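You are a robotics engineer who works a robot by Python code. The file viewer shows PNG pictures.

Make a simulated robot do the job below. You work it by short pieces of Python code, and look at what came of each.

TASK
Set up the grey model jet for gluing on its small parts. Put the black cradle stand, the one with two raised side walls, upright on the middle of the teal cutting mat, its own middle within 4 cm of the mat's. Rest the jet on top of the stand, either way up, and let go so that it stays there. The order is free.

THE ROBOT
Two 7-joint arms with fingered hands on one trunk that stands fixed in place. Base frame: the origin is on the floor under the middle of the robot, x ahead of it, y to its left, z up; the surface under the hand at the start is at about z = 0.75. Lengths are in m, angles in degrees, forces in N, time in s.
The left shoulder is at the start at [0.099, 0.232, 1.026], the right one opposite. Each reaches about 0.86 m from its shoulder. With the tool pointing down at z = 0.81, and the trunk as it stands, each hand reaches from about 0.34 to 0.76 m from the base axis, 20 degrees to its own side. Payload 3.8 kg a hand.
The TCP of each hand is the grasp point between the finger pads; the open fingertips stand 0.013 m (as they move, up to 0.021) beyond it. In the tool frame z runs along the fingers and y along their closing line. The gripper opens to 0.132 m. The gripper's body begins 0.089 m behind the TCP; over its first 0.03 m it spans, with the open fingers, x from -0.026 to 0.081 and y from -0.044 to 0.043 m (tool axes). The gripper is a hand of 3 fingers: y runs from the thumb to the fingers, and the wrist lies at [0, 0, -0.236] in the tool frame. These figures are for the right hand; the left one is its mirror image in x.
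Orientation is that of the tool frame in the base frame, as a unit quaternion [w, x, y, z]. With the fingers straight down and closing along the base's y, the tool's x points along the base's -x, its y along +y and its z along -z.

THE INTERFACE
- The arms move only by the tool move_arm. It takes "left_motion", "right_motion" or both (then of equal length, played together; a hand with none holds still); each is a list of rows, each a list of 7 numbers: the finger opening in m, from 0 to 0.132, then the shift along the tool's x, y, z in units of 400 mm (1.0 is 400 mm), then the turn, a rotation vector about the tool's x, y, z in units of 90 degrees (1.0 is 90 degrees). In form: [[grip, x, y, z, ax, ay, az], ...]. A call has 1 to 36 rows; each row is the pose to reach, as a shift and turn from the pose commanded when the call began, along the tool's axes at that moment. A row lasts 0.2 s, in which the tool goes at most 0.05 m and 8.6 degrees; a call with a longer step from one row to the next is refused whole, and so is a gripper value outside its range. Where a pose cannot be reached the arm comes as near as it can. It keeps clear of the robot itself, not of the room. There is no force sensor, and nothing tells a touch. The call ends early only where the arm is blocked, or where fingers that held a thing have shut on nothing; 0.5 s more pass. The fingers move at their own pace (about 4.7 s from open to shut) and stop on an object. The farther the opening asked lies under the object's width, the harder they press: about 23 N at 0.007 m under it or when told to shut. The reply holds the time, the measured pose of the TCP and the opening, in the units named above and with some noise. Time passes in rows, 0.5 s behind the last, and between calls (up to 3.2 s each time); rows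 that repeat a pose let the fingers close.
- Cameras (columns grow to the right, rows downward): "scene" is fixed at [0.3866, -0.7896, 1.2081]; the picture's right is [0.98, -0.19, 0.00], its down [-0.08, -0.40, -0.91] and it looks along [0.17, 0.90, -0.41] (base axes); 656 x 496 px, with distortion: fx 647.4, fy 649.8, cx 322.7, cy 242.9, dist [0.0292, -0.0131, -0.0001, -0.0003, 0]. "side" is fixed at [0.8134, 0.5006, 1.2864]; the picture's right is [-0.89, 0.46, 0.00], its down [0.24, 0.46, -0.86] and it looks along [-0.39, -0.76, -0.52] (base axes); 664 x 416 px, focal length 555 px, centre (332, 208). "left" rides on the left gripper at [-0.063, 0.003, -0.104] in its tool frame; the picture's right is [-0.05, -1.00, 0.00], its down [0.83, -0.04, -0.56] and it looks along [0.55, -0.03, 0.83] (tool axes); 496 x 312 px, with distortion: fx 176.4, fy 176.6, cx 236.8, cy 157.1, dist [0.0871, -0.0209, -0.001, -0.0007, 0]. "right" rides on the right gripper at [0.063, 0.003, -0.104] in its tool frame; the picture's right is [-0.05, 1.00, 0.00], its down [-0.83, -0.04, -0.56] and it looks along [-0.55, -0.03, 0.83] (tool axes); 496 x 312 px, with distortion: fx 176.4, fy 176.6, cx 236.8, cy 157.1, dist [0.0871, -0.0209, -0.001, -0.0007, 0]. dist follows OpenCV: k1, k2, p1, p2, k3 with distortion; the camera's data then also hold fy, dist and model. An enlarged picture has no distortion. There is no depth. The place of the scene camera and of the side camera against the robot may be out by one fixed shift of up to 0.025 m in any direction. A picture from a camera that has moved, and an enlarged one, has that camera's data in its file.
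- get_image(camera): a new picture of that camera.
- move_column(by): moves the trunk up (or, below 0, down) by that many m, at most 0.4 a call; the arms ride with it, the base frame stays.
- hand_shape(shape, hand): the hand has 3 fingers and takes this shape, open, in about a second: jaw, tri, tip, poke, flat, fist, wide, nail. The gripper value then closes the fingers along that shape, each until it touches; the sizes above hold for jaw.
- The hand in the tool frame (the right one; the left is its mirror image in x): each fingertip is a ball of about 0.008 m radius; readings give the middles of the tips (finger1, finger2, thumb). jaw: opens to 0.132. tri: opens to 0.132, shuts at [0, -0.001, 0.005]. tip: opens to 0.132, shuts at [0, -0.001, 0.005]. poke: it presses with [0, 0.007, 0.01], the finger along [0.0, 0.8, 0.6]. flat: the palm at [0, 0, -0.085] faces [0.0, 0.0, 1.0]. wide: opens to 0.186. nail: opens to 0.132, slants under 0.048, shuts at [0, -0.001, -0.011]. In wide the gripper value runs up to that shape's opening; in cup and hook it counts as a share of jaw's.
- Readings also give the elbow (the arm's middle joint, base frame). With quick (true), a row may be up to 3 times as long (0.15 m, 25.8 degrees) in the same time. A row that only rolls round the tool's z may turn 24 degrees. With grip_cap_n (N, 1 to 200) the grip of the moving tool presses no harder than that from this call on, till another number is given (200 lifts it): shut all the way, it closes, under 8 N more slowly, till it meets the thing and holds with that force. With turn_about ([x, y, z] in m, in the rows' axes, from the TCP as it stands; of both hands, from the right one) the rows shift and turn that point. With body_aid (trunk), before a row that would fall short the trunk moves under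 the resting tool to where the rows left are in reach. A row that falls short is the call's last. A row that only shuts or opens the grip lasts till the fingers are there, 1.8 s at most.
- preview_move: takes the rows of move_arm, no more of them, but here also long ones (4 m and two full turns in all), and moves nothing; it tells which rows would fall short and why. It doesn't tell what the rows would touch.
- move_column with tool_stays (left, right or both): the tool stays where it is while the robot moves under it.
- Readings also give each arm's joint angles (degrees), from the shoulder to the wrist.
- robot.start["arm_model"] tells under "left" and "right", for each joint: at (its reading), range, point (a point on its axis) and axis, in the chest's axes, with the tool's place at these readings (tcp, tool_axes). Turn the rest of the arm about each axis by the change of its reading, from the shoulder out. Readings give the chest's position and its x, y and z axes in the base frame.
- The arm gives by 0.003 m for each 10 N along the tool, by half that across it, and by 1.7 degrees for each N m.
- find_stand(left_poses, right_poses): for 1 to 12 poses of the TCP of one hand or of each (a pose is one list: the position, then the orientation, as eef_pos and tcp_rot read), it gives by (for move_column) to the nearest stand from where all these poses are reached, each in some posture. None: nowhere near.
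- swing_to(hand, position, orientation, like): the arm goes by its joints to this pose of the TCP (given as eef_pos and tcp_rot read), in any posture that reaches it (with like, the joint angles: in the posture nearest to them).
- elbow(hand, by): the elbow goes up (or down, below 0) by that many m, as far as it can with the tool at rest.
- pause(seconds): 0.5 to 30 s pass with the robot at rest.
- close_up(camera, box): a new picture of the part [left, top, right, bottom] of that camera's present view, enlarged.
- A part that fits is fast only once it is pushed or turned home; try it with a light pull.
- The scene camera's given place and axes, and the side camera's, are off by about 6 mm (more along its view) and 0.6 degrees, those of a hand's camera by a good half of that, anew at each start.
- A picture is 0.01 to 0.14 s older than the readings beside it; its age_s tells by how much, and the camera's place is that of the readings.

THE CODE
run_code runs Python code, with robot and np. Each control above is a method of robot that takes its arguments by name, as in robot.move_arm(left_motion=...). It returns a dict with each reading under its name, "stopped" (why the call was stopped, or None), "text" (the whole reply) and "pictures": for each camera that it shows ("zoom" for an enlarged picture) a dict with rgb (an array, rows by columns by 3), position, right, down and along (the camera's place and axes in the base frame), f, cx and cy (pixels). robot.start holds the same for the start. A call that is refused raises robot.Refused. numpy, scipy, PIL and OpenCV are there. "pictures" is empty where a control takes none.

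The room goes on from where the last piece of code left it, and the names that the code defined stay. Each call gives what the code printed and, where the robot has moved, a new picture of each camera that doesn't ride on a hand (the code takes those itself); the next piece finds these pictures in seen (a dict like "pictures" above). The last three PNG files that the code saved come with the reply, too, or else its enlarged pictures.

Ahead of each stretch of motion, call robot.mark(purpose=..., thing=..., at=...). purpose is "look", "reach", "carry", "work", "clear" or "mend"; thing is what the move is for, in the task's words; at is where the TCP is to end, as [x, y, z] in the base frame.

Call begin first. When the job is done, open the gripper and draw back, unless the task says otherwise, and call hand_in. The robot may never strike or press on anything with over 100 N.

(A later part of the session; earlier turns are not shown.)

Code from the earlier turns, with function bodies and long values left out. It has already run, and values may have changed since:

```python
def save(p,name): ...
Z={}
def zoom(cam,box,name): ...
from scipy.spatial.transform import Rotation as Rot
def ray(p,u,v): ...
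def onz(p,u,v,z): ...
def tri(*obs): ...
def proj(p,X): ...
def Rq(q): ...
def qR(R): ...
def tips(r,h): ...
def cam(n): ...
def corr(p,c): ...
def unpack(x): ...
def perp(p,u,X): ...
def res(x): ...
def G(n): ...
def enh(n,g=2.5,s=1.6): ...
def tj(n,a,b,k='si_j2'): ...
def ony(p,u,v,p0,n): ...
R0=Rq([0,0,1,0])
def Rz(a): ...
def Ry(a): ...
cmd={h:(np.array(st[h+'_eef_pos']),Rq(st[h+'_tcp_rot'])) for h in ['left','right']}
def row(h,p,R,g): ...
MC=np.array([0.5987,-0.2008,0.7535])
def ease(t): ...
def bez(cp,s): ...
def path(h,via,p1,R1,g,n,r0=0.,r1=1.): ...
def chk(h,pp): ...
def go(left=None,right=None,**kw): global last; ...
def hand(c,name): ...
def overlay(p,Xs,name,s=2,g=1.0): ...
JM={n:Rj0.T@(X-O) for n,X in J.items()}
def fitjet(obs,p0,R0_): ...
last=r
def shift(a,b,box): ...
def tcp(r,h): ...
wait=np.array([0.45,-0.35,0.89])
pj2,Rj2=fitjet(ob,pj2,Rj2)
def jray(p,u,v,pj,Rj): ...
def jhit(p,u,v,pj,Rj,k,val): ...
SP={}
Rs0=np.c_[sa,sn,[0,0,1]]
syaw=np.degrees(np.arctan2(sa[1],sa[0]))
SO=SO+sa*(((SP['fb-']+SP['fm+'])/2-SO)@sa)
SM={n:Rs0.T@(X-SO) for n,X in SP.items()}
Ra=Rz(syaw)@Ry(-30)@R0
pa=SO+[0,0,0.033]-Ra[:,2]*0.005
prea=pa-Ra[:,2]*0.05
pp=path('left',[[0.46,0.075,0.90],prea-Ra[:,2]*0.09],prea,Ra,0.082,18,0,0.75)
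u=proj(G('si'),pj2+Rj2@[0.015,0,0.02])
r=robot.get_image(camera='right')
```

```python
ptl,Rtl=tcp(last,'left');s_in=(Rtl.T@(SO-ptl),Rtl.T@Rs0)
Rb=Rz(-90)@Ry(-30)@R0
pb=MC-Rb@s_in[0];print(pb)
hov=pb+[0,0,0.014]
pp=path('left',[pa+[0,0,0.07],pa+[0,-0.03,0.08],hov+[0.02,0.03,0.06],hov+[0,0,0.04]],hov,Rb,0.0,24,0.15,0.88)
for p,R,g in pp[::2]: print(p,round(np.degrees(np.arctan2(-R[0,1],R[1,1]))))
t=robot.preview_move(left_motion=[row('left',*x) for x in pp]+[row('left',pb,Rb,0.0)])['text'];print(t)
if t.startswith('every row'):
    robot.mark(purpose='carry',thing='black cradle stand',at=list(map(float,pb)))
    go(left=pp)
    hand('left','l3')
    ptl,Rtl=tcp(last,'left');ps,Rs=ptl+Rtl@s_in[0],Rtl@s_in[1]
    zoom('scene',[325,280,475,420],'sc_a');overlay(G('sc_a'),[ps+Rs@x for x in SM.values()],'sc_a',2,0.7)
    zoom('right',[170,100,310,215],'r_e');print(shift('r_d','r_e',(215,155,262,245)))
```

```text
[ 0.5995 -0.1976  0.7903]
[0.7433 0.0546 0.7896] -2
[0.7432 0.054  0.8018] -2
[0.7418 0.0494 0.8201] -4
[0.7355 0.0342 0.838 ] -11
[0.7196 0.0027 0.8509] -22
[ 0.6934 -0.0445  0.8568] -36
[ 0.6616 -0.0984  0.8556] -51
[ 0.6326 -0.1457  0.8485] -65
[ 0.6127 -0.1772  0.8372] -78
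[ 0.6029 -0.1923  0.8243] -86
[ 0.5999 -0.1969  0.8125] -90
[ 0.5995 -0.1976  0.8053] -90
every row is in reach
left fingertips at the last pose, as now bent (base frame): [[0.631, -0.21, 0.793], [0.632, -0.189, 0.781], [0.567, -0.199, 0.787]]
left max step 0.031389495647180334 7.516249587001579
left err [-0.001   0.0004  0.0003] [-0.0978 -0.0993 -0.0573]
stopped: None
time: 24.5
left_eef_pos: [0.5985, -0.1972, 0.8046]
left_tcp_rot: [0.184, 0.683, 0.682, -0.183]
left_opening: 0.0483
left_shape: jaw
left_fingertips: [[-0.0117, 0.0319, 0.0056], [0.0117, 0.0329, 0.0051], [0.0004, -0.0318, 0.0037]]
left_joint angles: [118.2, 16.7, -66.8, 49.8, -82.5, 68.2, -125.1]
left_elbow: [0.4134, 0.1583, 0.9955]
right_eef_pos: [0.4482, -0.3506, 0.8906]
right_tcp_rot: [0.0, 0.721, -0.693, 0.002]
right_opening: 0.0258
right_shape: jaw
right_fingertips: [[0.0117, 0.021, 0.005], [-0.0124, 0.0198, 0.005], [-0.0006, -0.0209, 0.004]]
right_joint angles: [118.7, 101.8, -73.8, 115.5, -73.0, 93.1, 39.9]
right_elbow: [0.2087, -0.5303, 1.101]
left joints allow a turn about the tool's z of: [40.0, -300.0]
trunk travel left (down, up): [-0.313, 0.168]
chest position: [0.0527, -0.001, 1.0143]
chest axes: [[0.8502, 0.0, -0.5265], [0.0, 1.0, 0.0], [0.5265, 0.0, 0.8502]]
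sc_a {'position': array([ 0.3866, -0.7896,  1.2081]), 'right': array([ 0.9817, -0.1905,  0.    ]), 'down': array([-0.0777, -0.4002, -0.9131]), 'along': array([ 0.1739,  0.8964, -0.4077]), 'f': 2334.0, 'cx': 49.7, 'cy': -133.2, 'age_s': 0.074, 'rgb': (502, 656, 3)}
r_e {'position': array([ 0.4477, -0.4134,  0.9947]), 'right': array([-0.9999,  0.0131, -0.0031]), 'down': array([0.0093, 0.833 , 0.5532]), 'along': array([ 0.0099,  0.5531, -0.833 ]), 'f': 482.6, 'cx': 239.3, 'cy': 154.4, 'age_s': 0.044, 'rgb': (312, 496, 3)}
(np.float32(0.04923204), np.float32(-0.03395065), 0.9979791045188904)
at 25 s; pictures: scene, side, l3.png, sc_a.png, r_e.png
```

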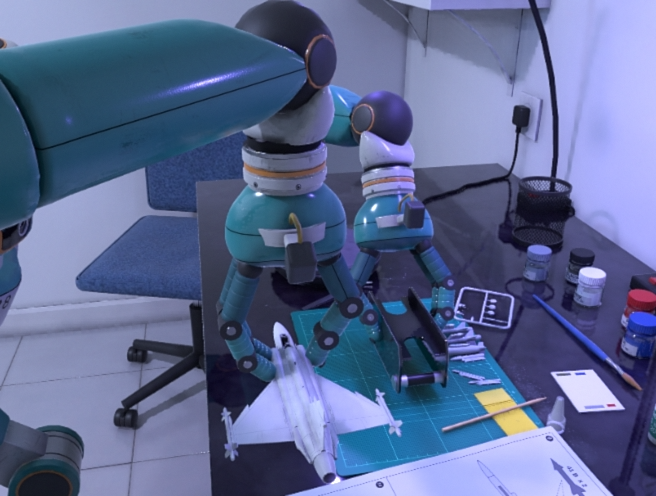

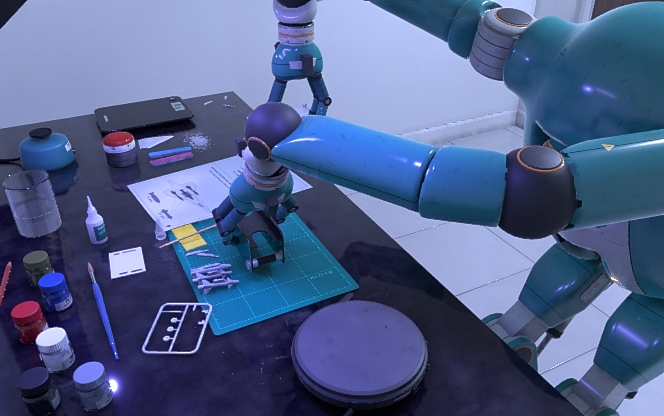

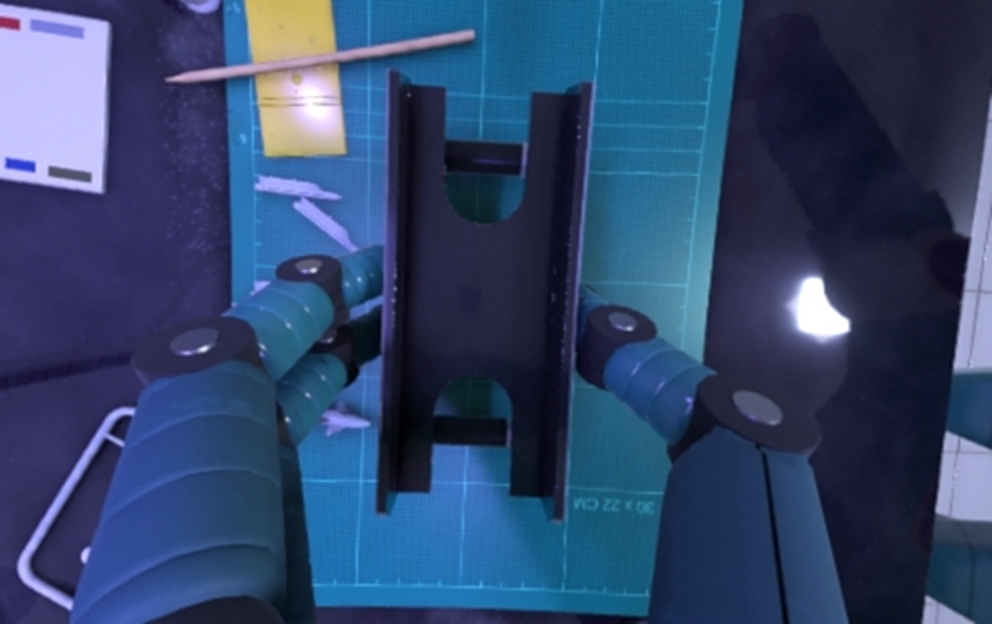

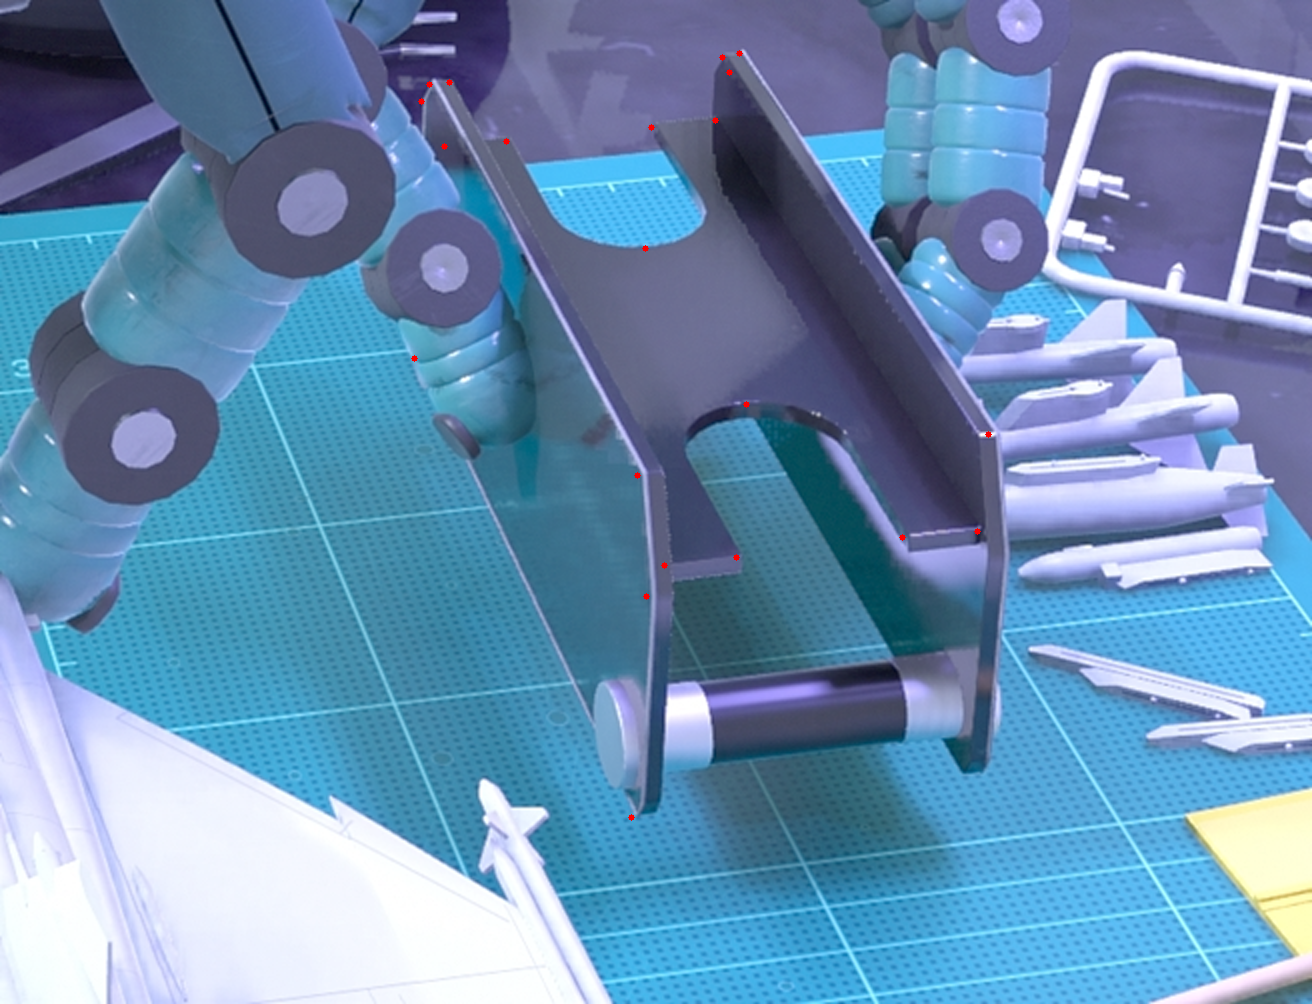

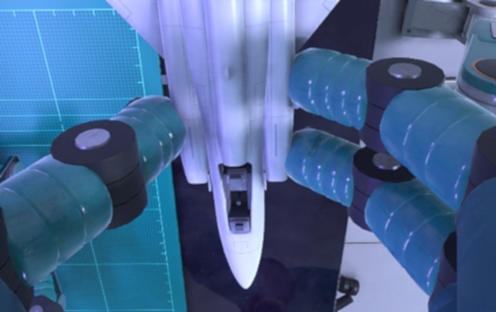

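```python
pb2=pb-[0,0,0.001]
robot.mark(purpose='carry',thing='black cradle stand',at=list(map(float,pb2)))
go(left=path('left',[],pb2,Rb,0.0,4))
restL=np.array([0.49,0.17,0.94]);RrL=Rz(-45)@Ry(-20)@R0
robot.mark(purpose='clear',thing='black cradle stand',at=list(map(float,restL)))
pp=[(pb2,Rb,0.072)]+path('left',[pb2-Rb[:,2]*0.07,pb2-Rb[:,2]*0.16],restL,RrL,0.072,20,0.3,1.0)
t=robot.preview_move(left_motion=[row('left',*x) for x in pp])['text'];print(t)
if t.startswith('every row') and last['stopped'] is None:
    go(left=pp)
    zoom('scene',[345,290,475,410],'sc_f');enh('sc_f',0.6,2)
    zoom('side',[205,212,325,287],'si_f');enh('si_f',0.6,2)
    zoom('right',[170,100,310,215],'r_e');print(shift('r_d','r_e',(215,155,262,245)))
```

```text
left max step 0.005156249999999973 3.0720180887513707e-16
left err [-0.0008 -0.0001  0.001 ] [-0.155  -0.0419 -0.1565]
stopped: None
time: 25.6
left_eef_pos: [0.5987, -0.1977, 0.7903]
left_tcp_rot: [0.184, 0.684, 0.682, -0.184]
left_opening: 0.0483
left_shape: jaw
left_fingertips: [[-0.0119, 0.0333, 0.005], [0.0117, 0.0329, 0.0051], [0.0004, -0.0318, 0.0037]]
left_joint angles: [117.0, 16.3, -67.3, 49.6, -83.0, 67.0, -125.5]
left_elbow: [0.4125, 0.1582, 0.9879]
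right_eef_pos: [0.4482, -0.3506, 0.8907]
right_tcp_rot: [0.0, 0.721, -0.693, 0.002]
right_opening: 0.0258
right_shape: jaw
right_fingertips: [[0.0117, 0.021, 0.005], [-0.0124, 0.0198, 0.005], [-0.0006, -0.0209, 0.004]]
right_joint angles: [118.7, 101.8, -73.8, 115.5, -73.0, 93.1, 39.9]
right_elbow: [0.2087, -0.5303, 1.101]
left joints allow a turn about the tool's z of: [40.0, -300.0]
trunk travel left (down, up): [-0.313, 0.168]
chest position: [0.0526, -0.001, 1.0144]
chest axes: [[0.8502, 0.0, -0.5265], [0.0, 1.0, 0.0], [0.5265, 0.0, 0.8502]]
every row is in reach
left fingertips at the last pose, as now bent (base frame): [[0.522, 0.185, 0.94], [0.506, 0.201, 0.932], [0.467, 0.147, 0.937]]
left max step 0.039514405714954896 4.89944106536015
left err [0.0011 0.0007 0.0012] [-0.1392  0.1135 -0.0386]
stopped: None
time: 31.0
left_eef_pos: [0.4911, 0.1707, 0.9412]
left_tcp_rot: [0.16, 0.377, 0.91, -0.068]
left_opening: 0.0711
left_shape: jaw
left_fingertips: [[-0.0122, 0.0437, 0.0049], [0.012, 0.0434, 0.0046], [0.0006, -0.0451, 0.0039]]
left_joint angles: [119.8, 84.5, -61.2, 119.9, -76.2, 82.1, -68.7]
left_elbow: [0.2901, 0.4857, 1.1008]
right_eef_pos: [0.4482, -0.3508, 0.8909]
right_tcp_rot: [-0.001, 0.721, -0.693, 0.001]
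right_opening: 0.0259
right_shape: jaw
right_fingertips: [[0.0117, 0.021, 0.005], [-0.0124, 0.0198, 0.005], [-0.0006, -0.0209, 0.004]]
right_joint angles: [118.5, 101.8, -73.9, 115.5, -73.0, 93.0, 39.8]
right_elbow: [0.206, -0.5278, 1.1019]
left joints allow a turn about the tool's z of: [100.0, -240.0]
trunk travel left (down, up): [-0.313, 0.168]
chest position: [0.0523, -0.0005, 1.0139]
chest axes: [[0.8507, 0.0, -0.5256], [0.0, 1.0, 0.0], [0.5256, 0.0, 0.8507]]
sc_f {'position': array([ 0.3866, -0.7896,  1.2081]), 'right': array([ 0.9817, -0.1905,  0.    ]), 'down': array([-0.0777, -0.4002, -0.9131]), 'along': array([ 0.1739,  0.8964, -0.4077]), 'f': 2720.4, 'cx': -38.4, 'cy': -196.9, 'age_s': 0.06, 'rgb': (502, 656, 3)}
si_f {'position': array([0.8134, 0.5006, 1.2864]), 'right': array([-0.8895,  0.457 ,  0.    ]), 'down': array([ 0.236 ,  0.4593, -0.8563]), 'along': array([-0.3913, -0.7617, -0.5164]), 'f': 3071.1, 'cx': 702.7, 'cy': -21.6, 'age_s': 0.096, 'rgb': (416, 664, 3)}
r_e {'position': array([ 0.4476, -0.4137,  0.9949]), 'right': array([-0.9999,  0.0133, -0.0032]), 'down': array([0.0094, 0.8329, 0.5533]), 'along': array([ 0.0101,  0.5532, -0.8329]), 'f': 482.6, 'cx': 239.3, 'cy': 154.4, 'age_s': 0.03, 'rgb': (312, 496, 3)}
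(np.float32(-0.724077), np.float32(0.71550405), 0.9823527336120605)
at 31 s; pictures: scene, side, sc_f.png, si_f.png, r_e.png
```

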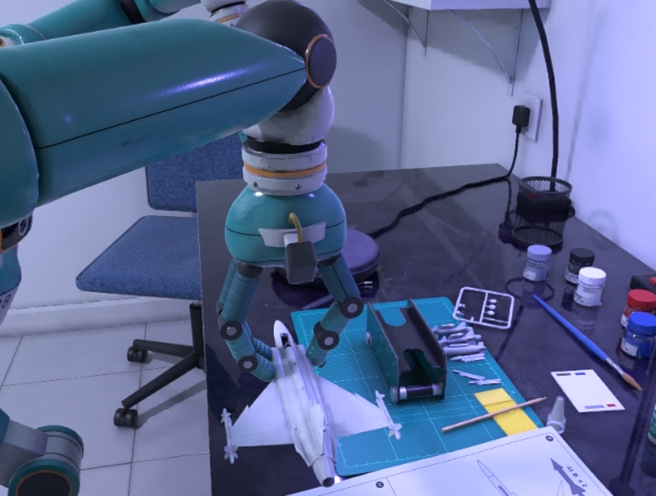

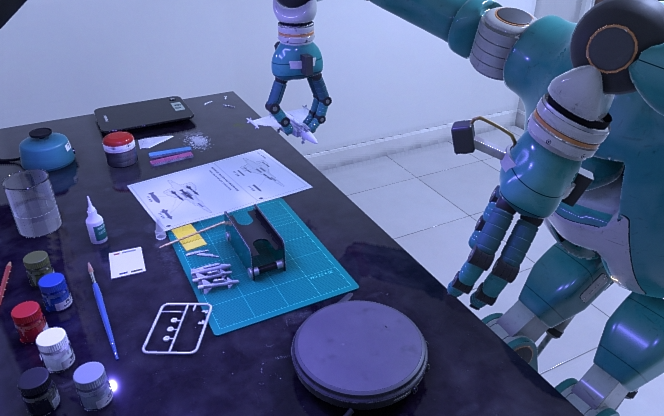

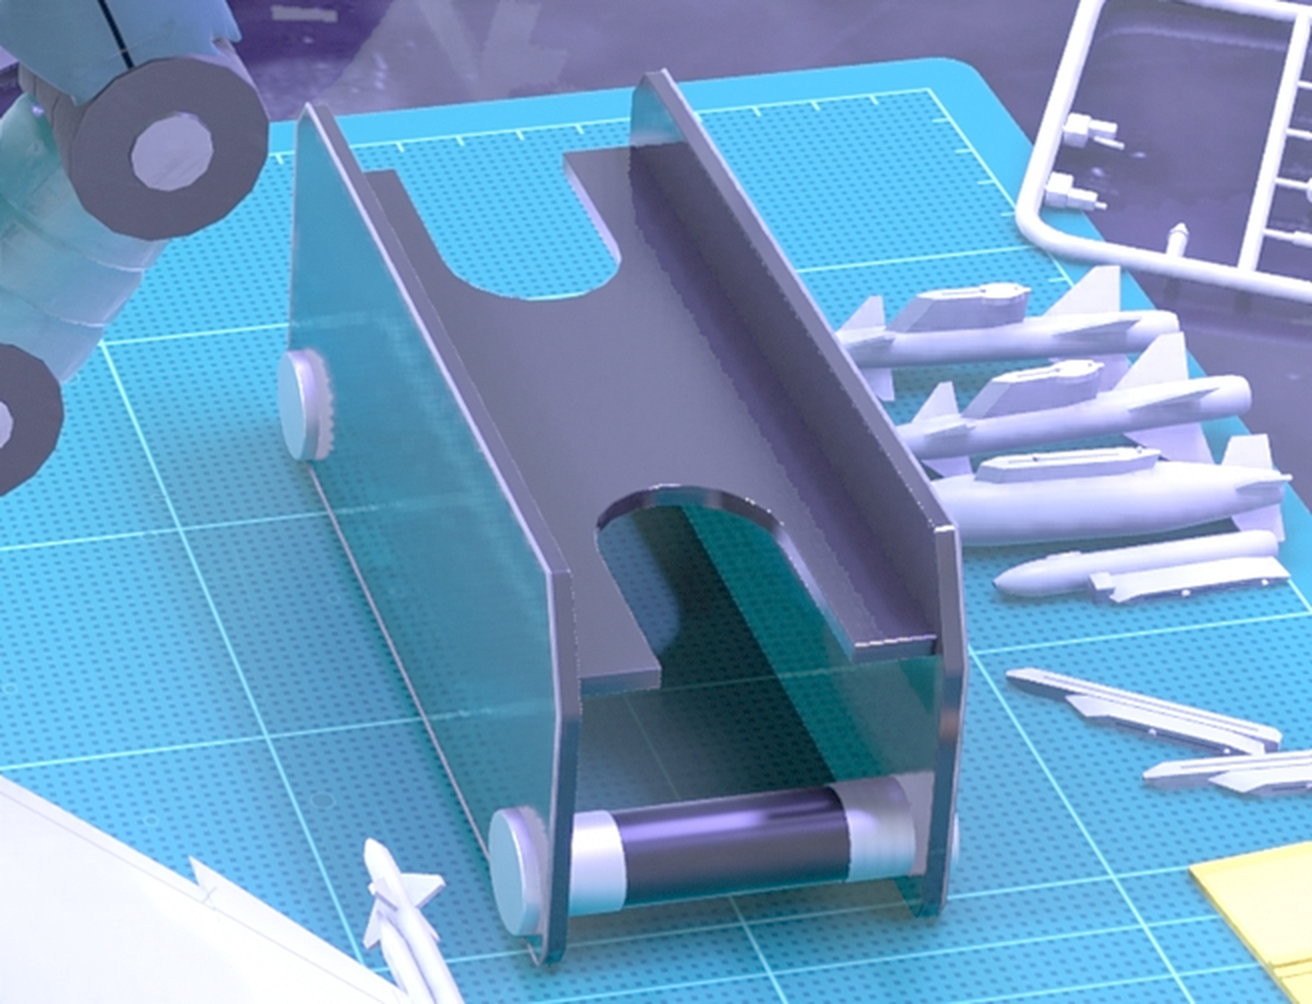

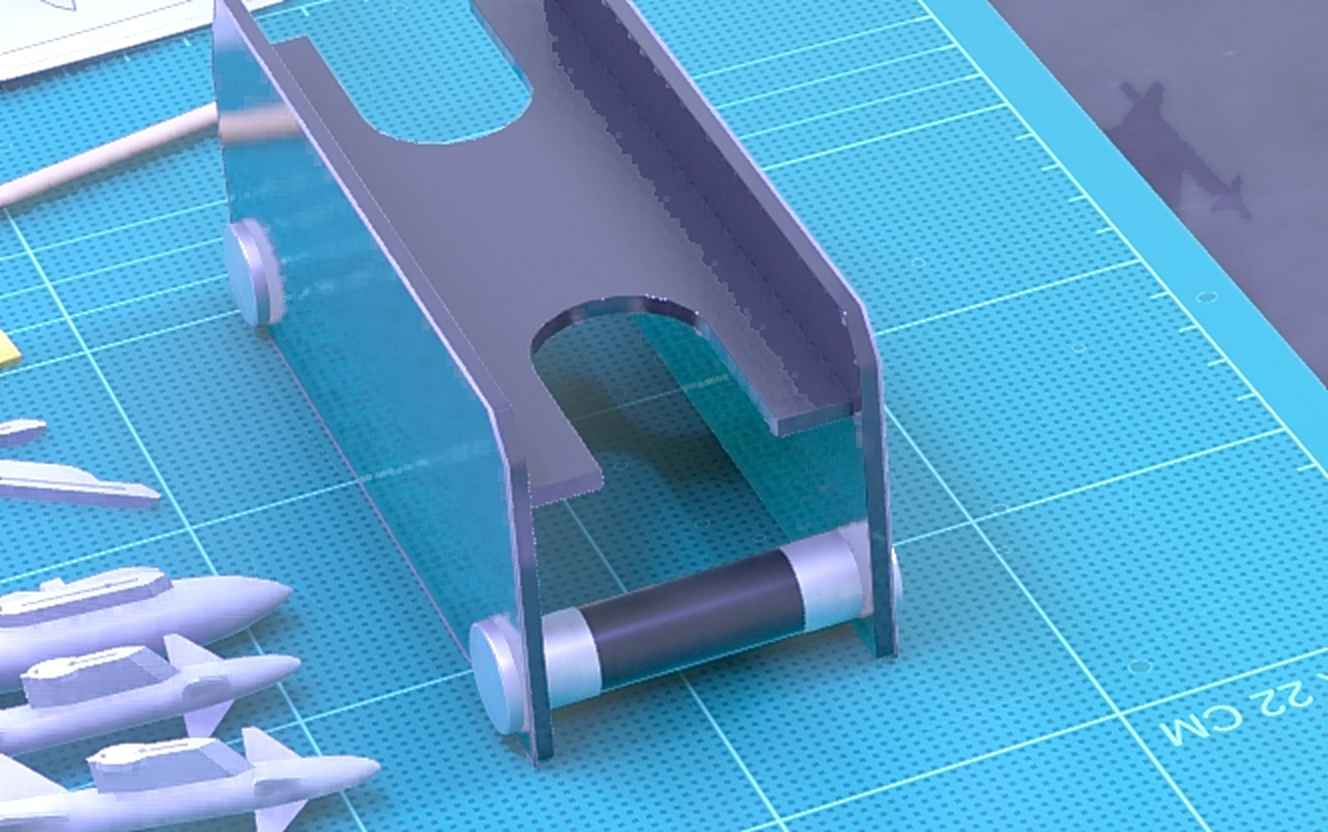

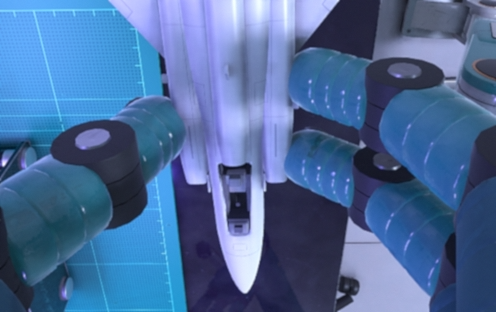

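```python
for k,v in SM.items(): JM['S'+k]=v
ob=[(G('sc_f'),'S'+n,(u/2,v/2)) for n,u,v in [('n-e',395,169),('nb-e',564,153),('n+e',659,665),('nb+e',854,644),('fo+',549,572),('fo-',306,103),('bo-',664,70)]]+[(G('si_f'),'S'+n,(u/2,v/2)) for n,u,v in [('n-e',777,421),('nb-e',603,469),('nb+e',307,37),('bo-',493,410),('fo-',862,305)]]
ps,Rs=fitjet(ob,MC,Rz(-90));print('off middle',ps-MC)
sy=Rot.from_matrix(Rs).as_euler('ZYX',degrees=True)[0]
Rjt=Rz(sy+180);pjt=ps+Rjt@[-0.0425,0,0.0428]
pt,Rt=np.array([0.4479,-0.3508,0.8907]),Rq([0.0,0.721,-0.693,0.002]);j_in=(Rt.T@(pj2-pt),Rt.T@Rj2)
Rp=Rjt@j_in[1].T;ppl=pjt-Rp@j_in[0];print(ppl)
hov=ppl+[0,0,0.02]
pp=path('right',[wait+[0.06,0.06,0.005],hov+[0,0,0.05]],hov,Rp,0.0,14)
robot.mark(purpose='carry',thing='grey model jet',at=list(map(float,ppl)))
go(right=pp)
pt,Rt=tcp(last,'right');pj3,Rj3=pt+Rt@j_in[0],Rt@j_in[1]
u=proj(G('si'),pj3+Rj3@[0.015,0,0.01]);zoom('side',[int(u[0]-72),int(u[1]-45),int(u[0]+72),int(u[1]+45)],'si_g');enh('si_g',1,2)
u=proj(G('sc'),pj3+Rj3@[0,0,0.01]);zoom('scene',[int(u[0]-85),int(u[1]-65),int(u[0]+85),int(u[1]+65)],'sc_g');enh('sc_g',1,2)
hand('right','r4')
```

```text
jet at [ 0.5972 -0.2014  0.7536] yaw,pitch,roll [-90.0908  -0.0754  -0.4238] rms 0.00016644920797370235
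off middle [-0.0015 -0.0006  0.0001]
[ 0.5972 -0.1972  0.8286]
right max step 0.02874669808939592 0.2705995884870408
right err [ 0.0016 -0.0007  0.0013] [ 0.1027 -0.2046  0.2528]
stopped: None
time: 34.3
left_eef_pos: [0.4912, 0.1705, 0.9417]
left_tcp_rot: [0.16, 0.376, 0.91, -0.067]
left_opening: 0.0711
left_shape: jaw
left_fingertips: [[-0.0122, 0.0437, 0.0049], [0.012, 0.0434, 0.0046], [0.0006, -0.0451, 0.0039]]
left_joint angles: [119.8, 84.4, -61.3, 119.8, -76.3, 82.0, -68.6]
left_elbow: [0.2938, 0.4816, 1.0967]
right_eef_pos: [0.5988, -0.1979, 0.8499]
right_tcp_rot: [0.0, 0.709, -0.705, 0.015]
right_opening: 0.0259
right_shape: jaw
right_fingertips: [[0.0117, 0.021, 0.005], [-0.0124, 0.0198, 0.005], [-0.0006, -0.0209, 0.004]]
right_joint angles: [123.1, 63.6, -81.0, 84.7, -81.0, 90.1, 48.1]
right_elbow: [0.3723, -0.3961, 1.082]
right joints allow a turn about the tool's z of: [120.0, -220.0]
trunk travel left (down, up): [-0.313, 0.168]
chest position: [0.0523, -0.0008, 1.0156]
chest axes: [[0.8511, 0.0, -0.5249], [0.0, 1.0, 0.0], [0.5249, 0.0, 0.8511]]
si_g {'position': array([0.8134, 0.5006, 1.2864]), 'right': array([-0.8895,  0.457 ,  0.    ]), 'down': array([ 0.236 ,  0.4593, -0.8563]), 'along': array([-0.3913, -0.7617, -0.5164]), 'f': 2559.2, 'cx': 737.8, 'cy': 217.2, 'age_s': 0.089, 'rgb': (416, 664, 3)}
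sc_g {'position': array([ 0.3866, -0.7896,  1.2081]), 'right': array([ 0.9817, -0.1905,  0.    ]), 'down': array([-0.0777, -0.4002, -0.9131]), 'along': array([ 0.1739,  0.8964, -0.4077]), 'f': 2503.5, 'cx': -43.8, 'cy': -95.8, 'age_s': 0.053, 'rgb': (502, 656, 3)}
at 34 s; pictures: scene, side, si_g.png, sc_g.png, r4.png
```

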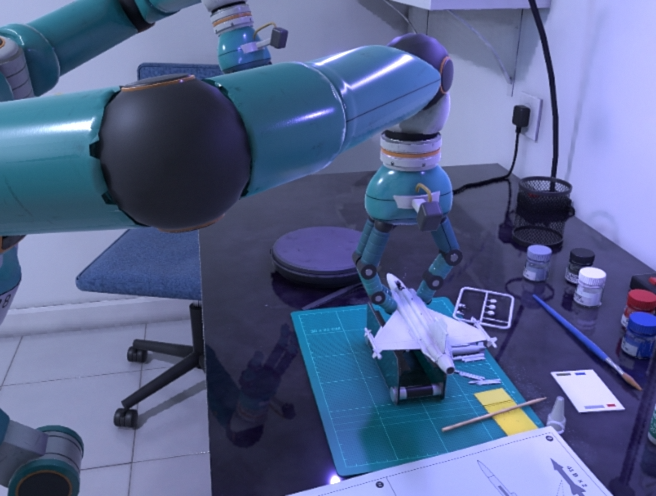

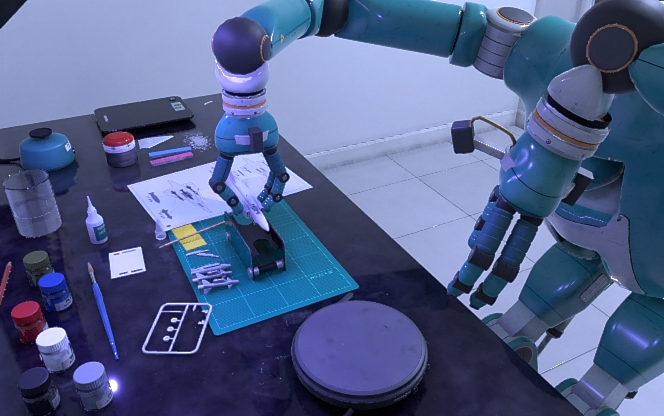

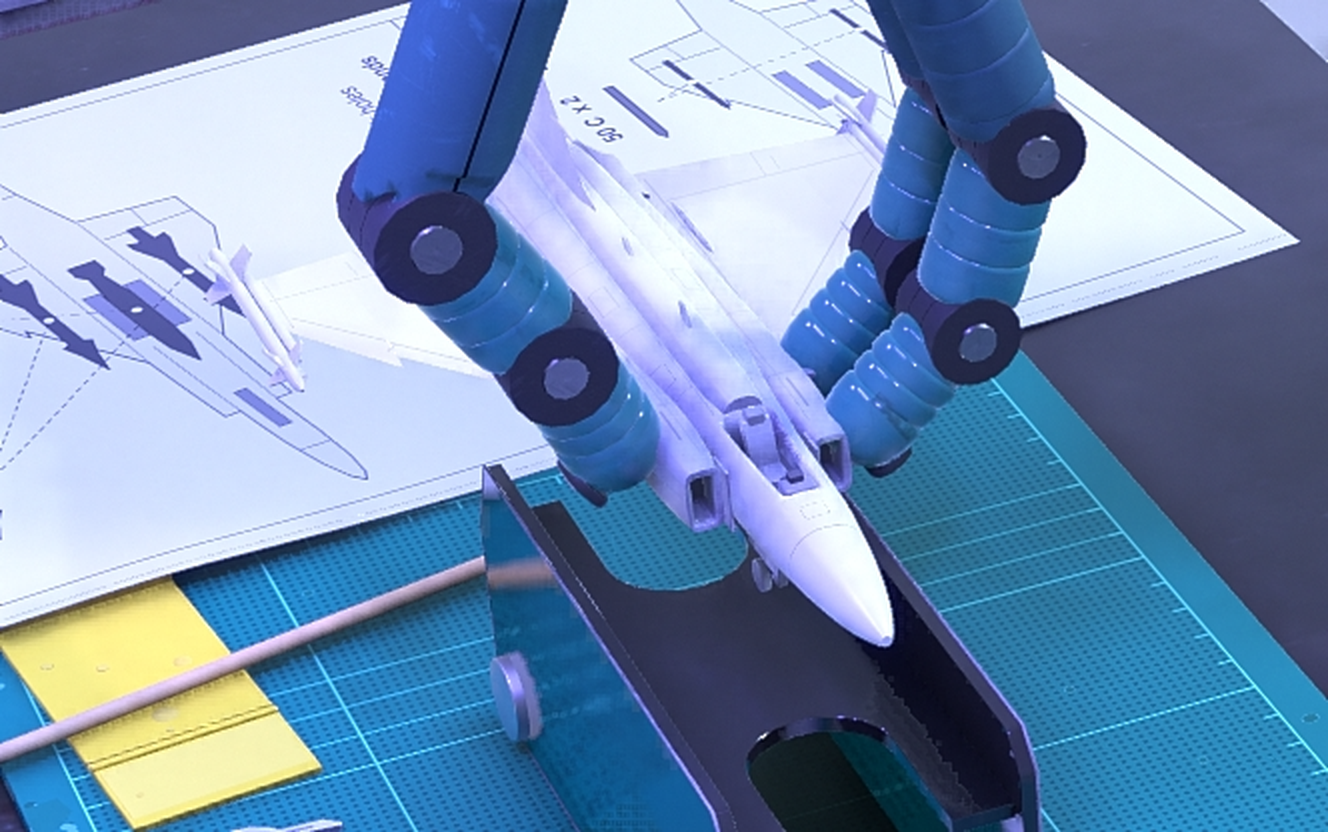

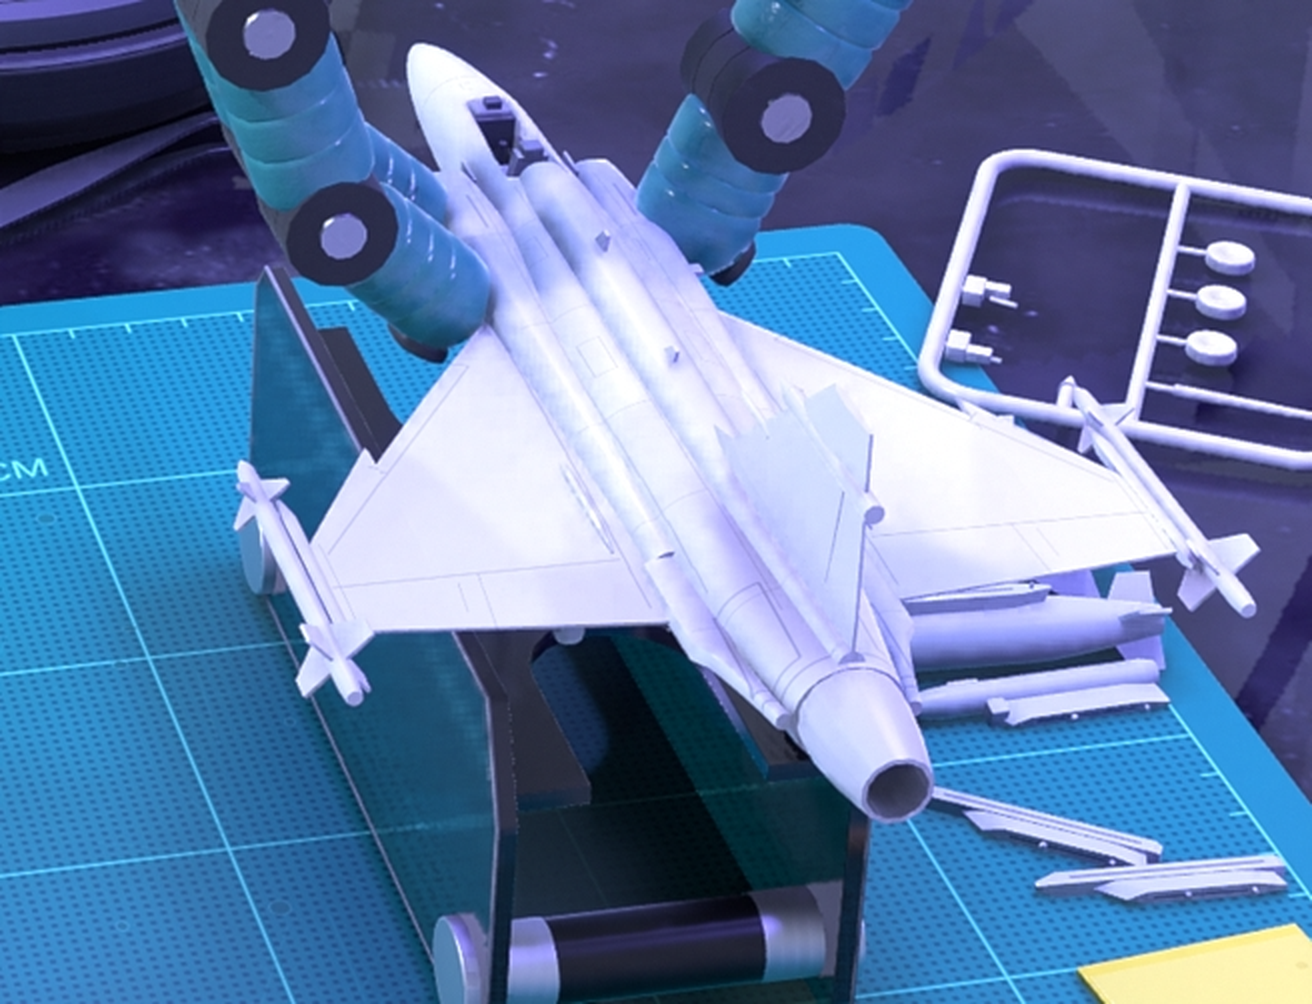

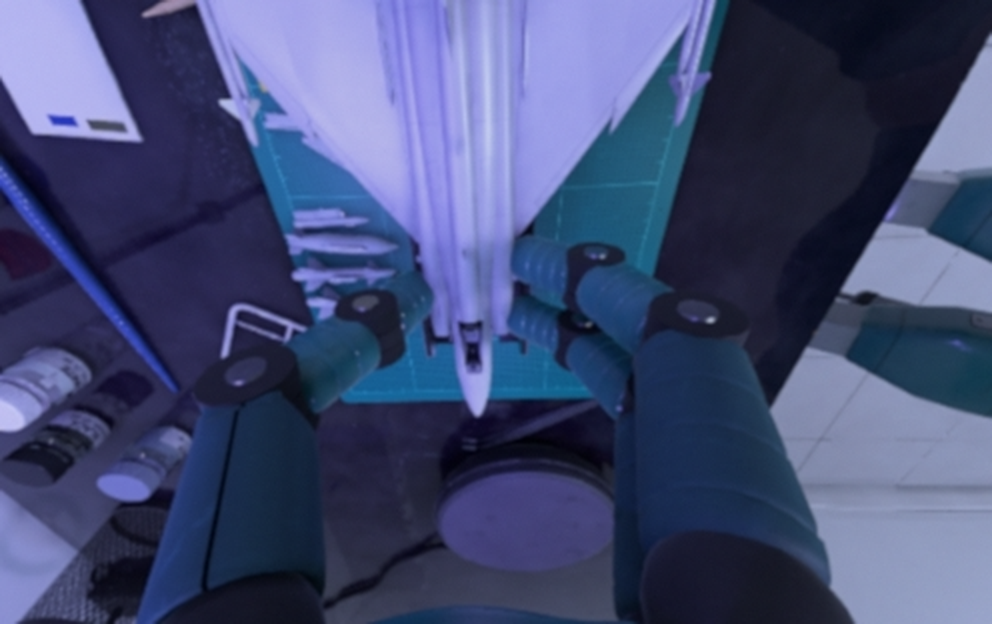

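```python
ob=[(G('sc_g'),n,(u/2,v/2)) for n,u,v in [('dogL',365,449),('dogR',957,400),('misL',242,461),('misR',1066,378),('misLt',354,698),('misRt',1248,609),('ant1',604,249),('ant2',672,360),('slatL',467,367),('noztop',894,761),('teLroot',668,624)]]+[(G('si_g'),n,(u/2,v/2)) for n,u,v in [('nose',886,642),('intR',701,473),('intL',830,437),('misR',302,390),('ant1',688,324),('dogR',402,366)]]
pj3,Rj3=fitjet(ob,pj3,Rj3)
W=np.array([[0.060,0,0],[-0.0133,0.016,0],[-0.0133,-0.016,0]])
print('wheels in stand frame',((pj3+W@Rj3.T-ps)@Rjt-[0,0,0.0428])*1000)
print('left wheel',jhit(G('sc_g'),570/2,643/2,pj3,Rj3,2,0.0006),'nose wheel',jhit(G('si_g'),771/2,574/2,pj3,Rj3,2,0.0033))
print('tips',((tips(last,'right')-pj3)@Rj3)*1000)
```

```text
jet at [ 0.5973 -0.2457  0.8171] yaw,pitch,roll [90.1473 -0.411   0.9967] rms 0.0003335446195595494
wheels in stand frame [[ 15.7166  -0.0098  21.1354]
 [-57.6493  15.683   20.8879]
 [-57.5124 -16.3118  20.3313]]
left wheel [-14.8219  15.9212   0.6   ] nose wheel [60.1834  0.3049  3.3   ]
tips [[ 36.1335  19.7449  26.9659]
 [ 60.2278  18.6028  26.3256]
 [ 48.6019 -22.056   29.2281]]
at 34 s; pictures: none, as the robot has not moved
```

```python
dR=Rot.from_rotvec(0.7*Rot.from_matrix(Rjt@Rj3.T).as_rotvec()).as_matrix()
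pc,Rc=cmd['right'];ppl=pjt+dR@(pc-pj3)+[0.0004,-0.0002,-0.0003];Rp=dR@Rc;print(ppl-pc)
robot.mark(purpose='carry',thing='grey model jet',at=list(map(float,ppl)))
go(right=path('right',[],ppl,Rp,0.0,6))
zoom('side',[190,175,320,256],'si_h');enh('si_h',0.8,2)
zoom('scene',[335,270,505,400],'sc_h');enh('sc_h',1,2)
zoom('right',[170,100,310,215],'r_e');print(shift('r_b','r_e',(215,155,262,245)))
```

```text
[-0.0001  0.0017 -0.0213]
right max step 0.005133177985809195 0.18618873447614445
right err [ 0.0004 -0.0014  0.0012] [0.1448 0.0889 0.4252]
stopped: None
time: 35.8
left_eef_pos: [0.4894, 0.1705, 0.9413]
left_tcp_rot: [0.16, 0.376, 0.91, -0.067]
left_opening: 0.0711
left_shape: jaw
left_fingertips: [[-0.0122, 0.0437, 0.0049], [0.012, 0.0434, 0.0046], [0.0006, -0.0451, 0.0039]]
left_joint angles: [119.7, 84.4, -61.3, 119.8, -76.4, 82.0, -68.6]
left_elbow: [0.2938, 0.4816, 1.0967]
right_eef_pos: [0.5976, -0.1969, 0.8285]
right_tcp_rot: [-0.001, 0.709, -0.705, 0.019]
right_opening: 0.026
right_shape: jaw
right_fingertips: [[0.0117, 0.021, 0.005], [-0.0124, 0.0198, 0.005], [-0.0006, -0.0209, 0.004]]
right_joint angles: [121.3, 63.2, -81.6, 86.0, -82.6, 87.9, 49.3]
right_elbow: [0.3735, -0.3991, 1.071]
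right joints allow a turn about the tool's z of: [120.0, -220.0]
trunk travel left (down, up): [-0.313, 0.168]
chest position: [0.0522, -0.0008, 1.0155]
chest axes: [[0.8512, 0.0, -0.5249], [0.0, 1.0, 0.0], [0.5249, 0.0, 0.8512]]
si_h {'position': array([0.8134, 0.5006, 1.2864]), 'right': array([-0.8895,  0.457 ,  0.    ]), 'down': array([ 0.236 ,  0.4593, -0.8563]), 'along': array([-0.3913, -0.7617, -0.5164]), 'f': 2834.8, 'cx': 725.3, 'cy': 169.7, 'age_s': 0.11, 'rgb': (416, 664, 3)}
sc_h {'position': array([ 0.3866, -0.7896,  1.2081]), 'right': array([ 0.9817, -0.1905,  0.    ]), 'down': array([-0.0777, -0.4002, -0.9131]), 'along': array([ 0.1739,  0.8964, -0.4077]), 'f': 2503.5, 'cx': -47.6, 'cy': -103.6, 'age_s': 0.074, 'rgb': (502, 656, 3)}
r_e {'position': array([ 0.5914, -0.2565,  0.9348]), 'right': array([-0.9985,  0.0456, -0.0314]), 'down': array([0.0218, 0.8447, 0.5349]), 'along': array([ 0.051 ,  0.5334, -0.8444]), 'f': 482.6, 'cx': 239.3, 'cy': 154.4, 'age_s': 0.044, 'rgb': (312, 496, 3)}
(np.float32(-2.2896392), np.float32(0.30257317), 0.9571711421012878)
at 36 s; pictures: scene, side, si_h.png, sc_h.png, r_e.png
```

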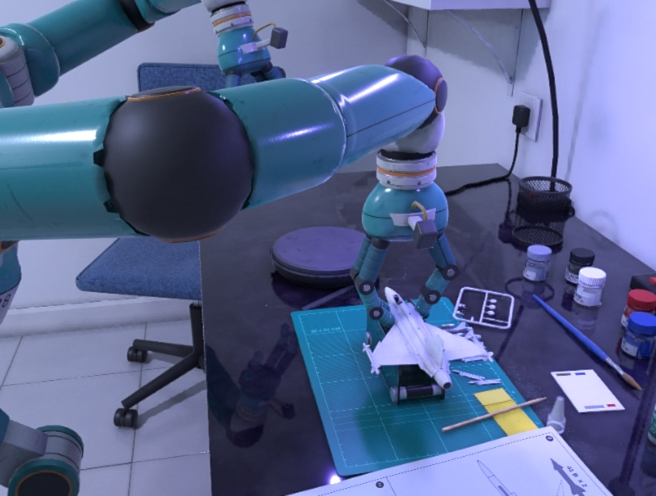

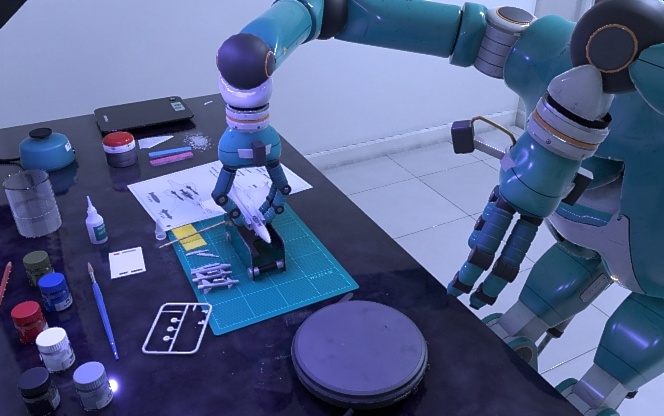

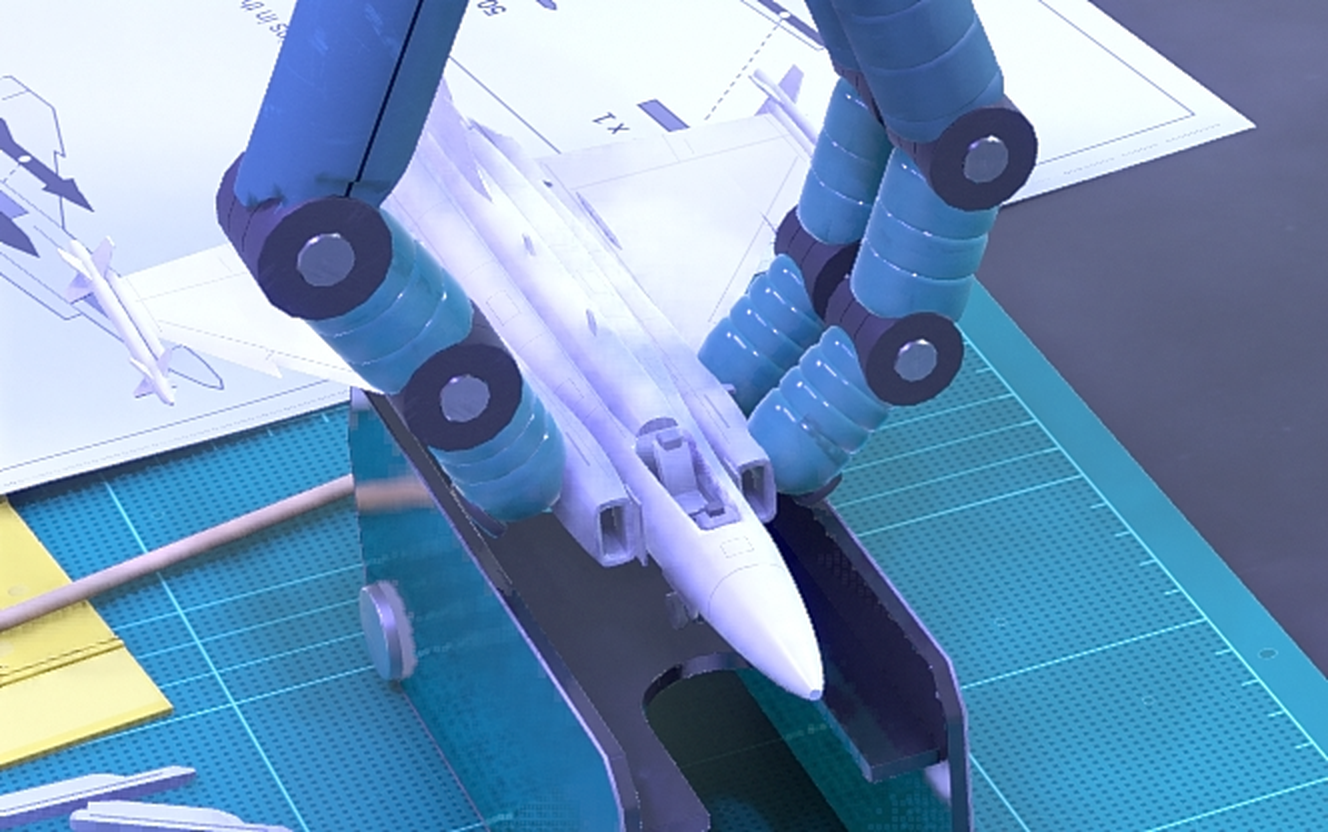

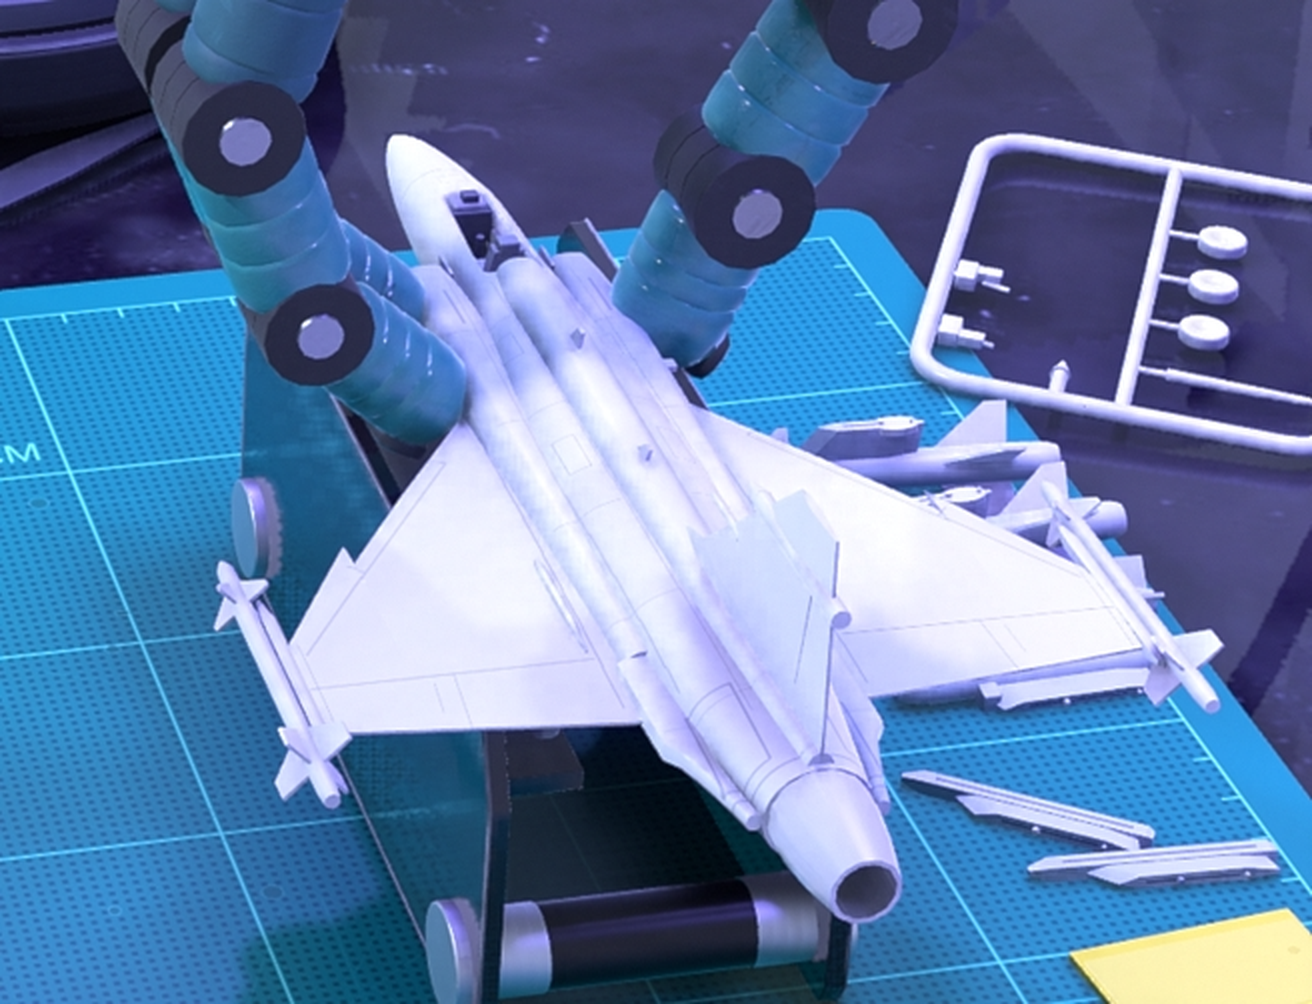

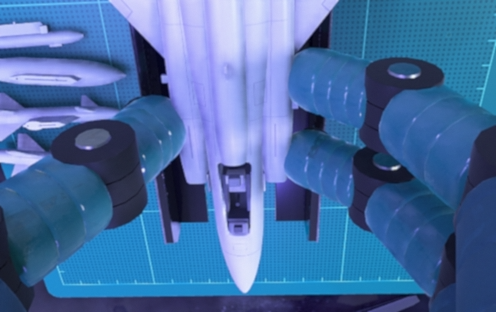

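```python
ob=[(G('sc_h'),n,(u/2,v/2)) for n,u,v in [('dogL',343,547),('misL',222,562),('misR',1046,482),('misLt',332,801),('misRt',1213,705),('ant1',579,347),('ant2',647,459),('slatL',444,463),('noztop',864,860),('teLroot',642,722)]]+[(G('si_h'),n,(u/2,v/2)) for n,u,v in [('nose',816,694),('intR',613,501),('intL',754,461),('misR',171,404),('ant1',594,331),('dogR',281,377)]]
pj4,Rj4=fitjet(ob,pjt,Rjt)
print('wheels in stand frame',((pj4+W@Rj4.T-ps)@Rjt-[0,0,0.0428])*1000)
print('left wheel',(onz(G('sc_h'),548/2,739/2,0.7536+0.0434)-ps)@Rjt*1000,'deck corner',(onz(G('sc_h'),582/2,770/2,0.7536+0.0428)-ps)@Rjt*1000)
```

```text
jet at [ 0.5968 -0.2441  0.7982] yaw,pitch,roll [90.1766  0.1676  1.0396] rms 0.0002348248018997988
wheels in stand frame [[ 17.3771   0.5744   1.5751]
 [-55.9955  16.2296   2.0798]
 [-55.848  -15.7648   1.4992]]
left wheel [-54.7219  15.0202  43.3618] deck corner [-61.5809  12.4185  42.7618]
at 36 s; pictures: none, as the robot has not moved
```

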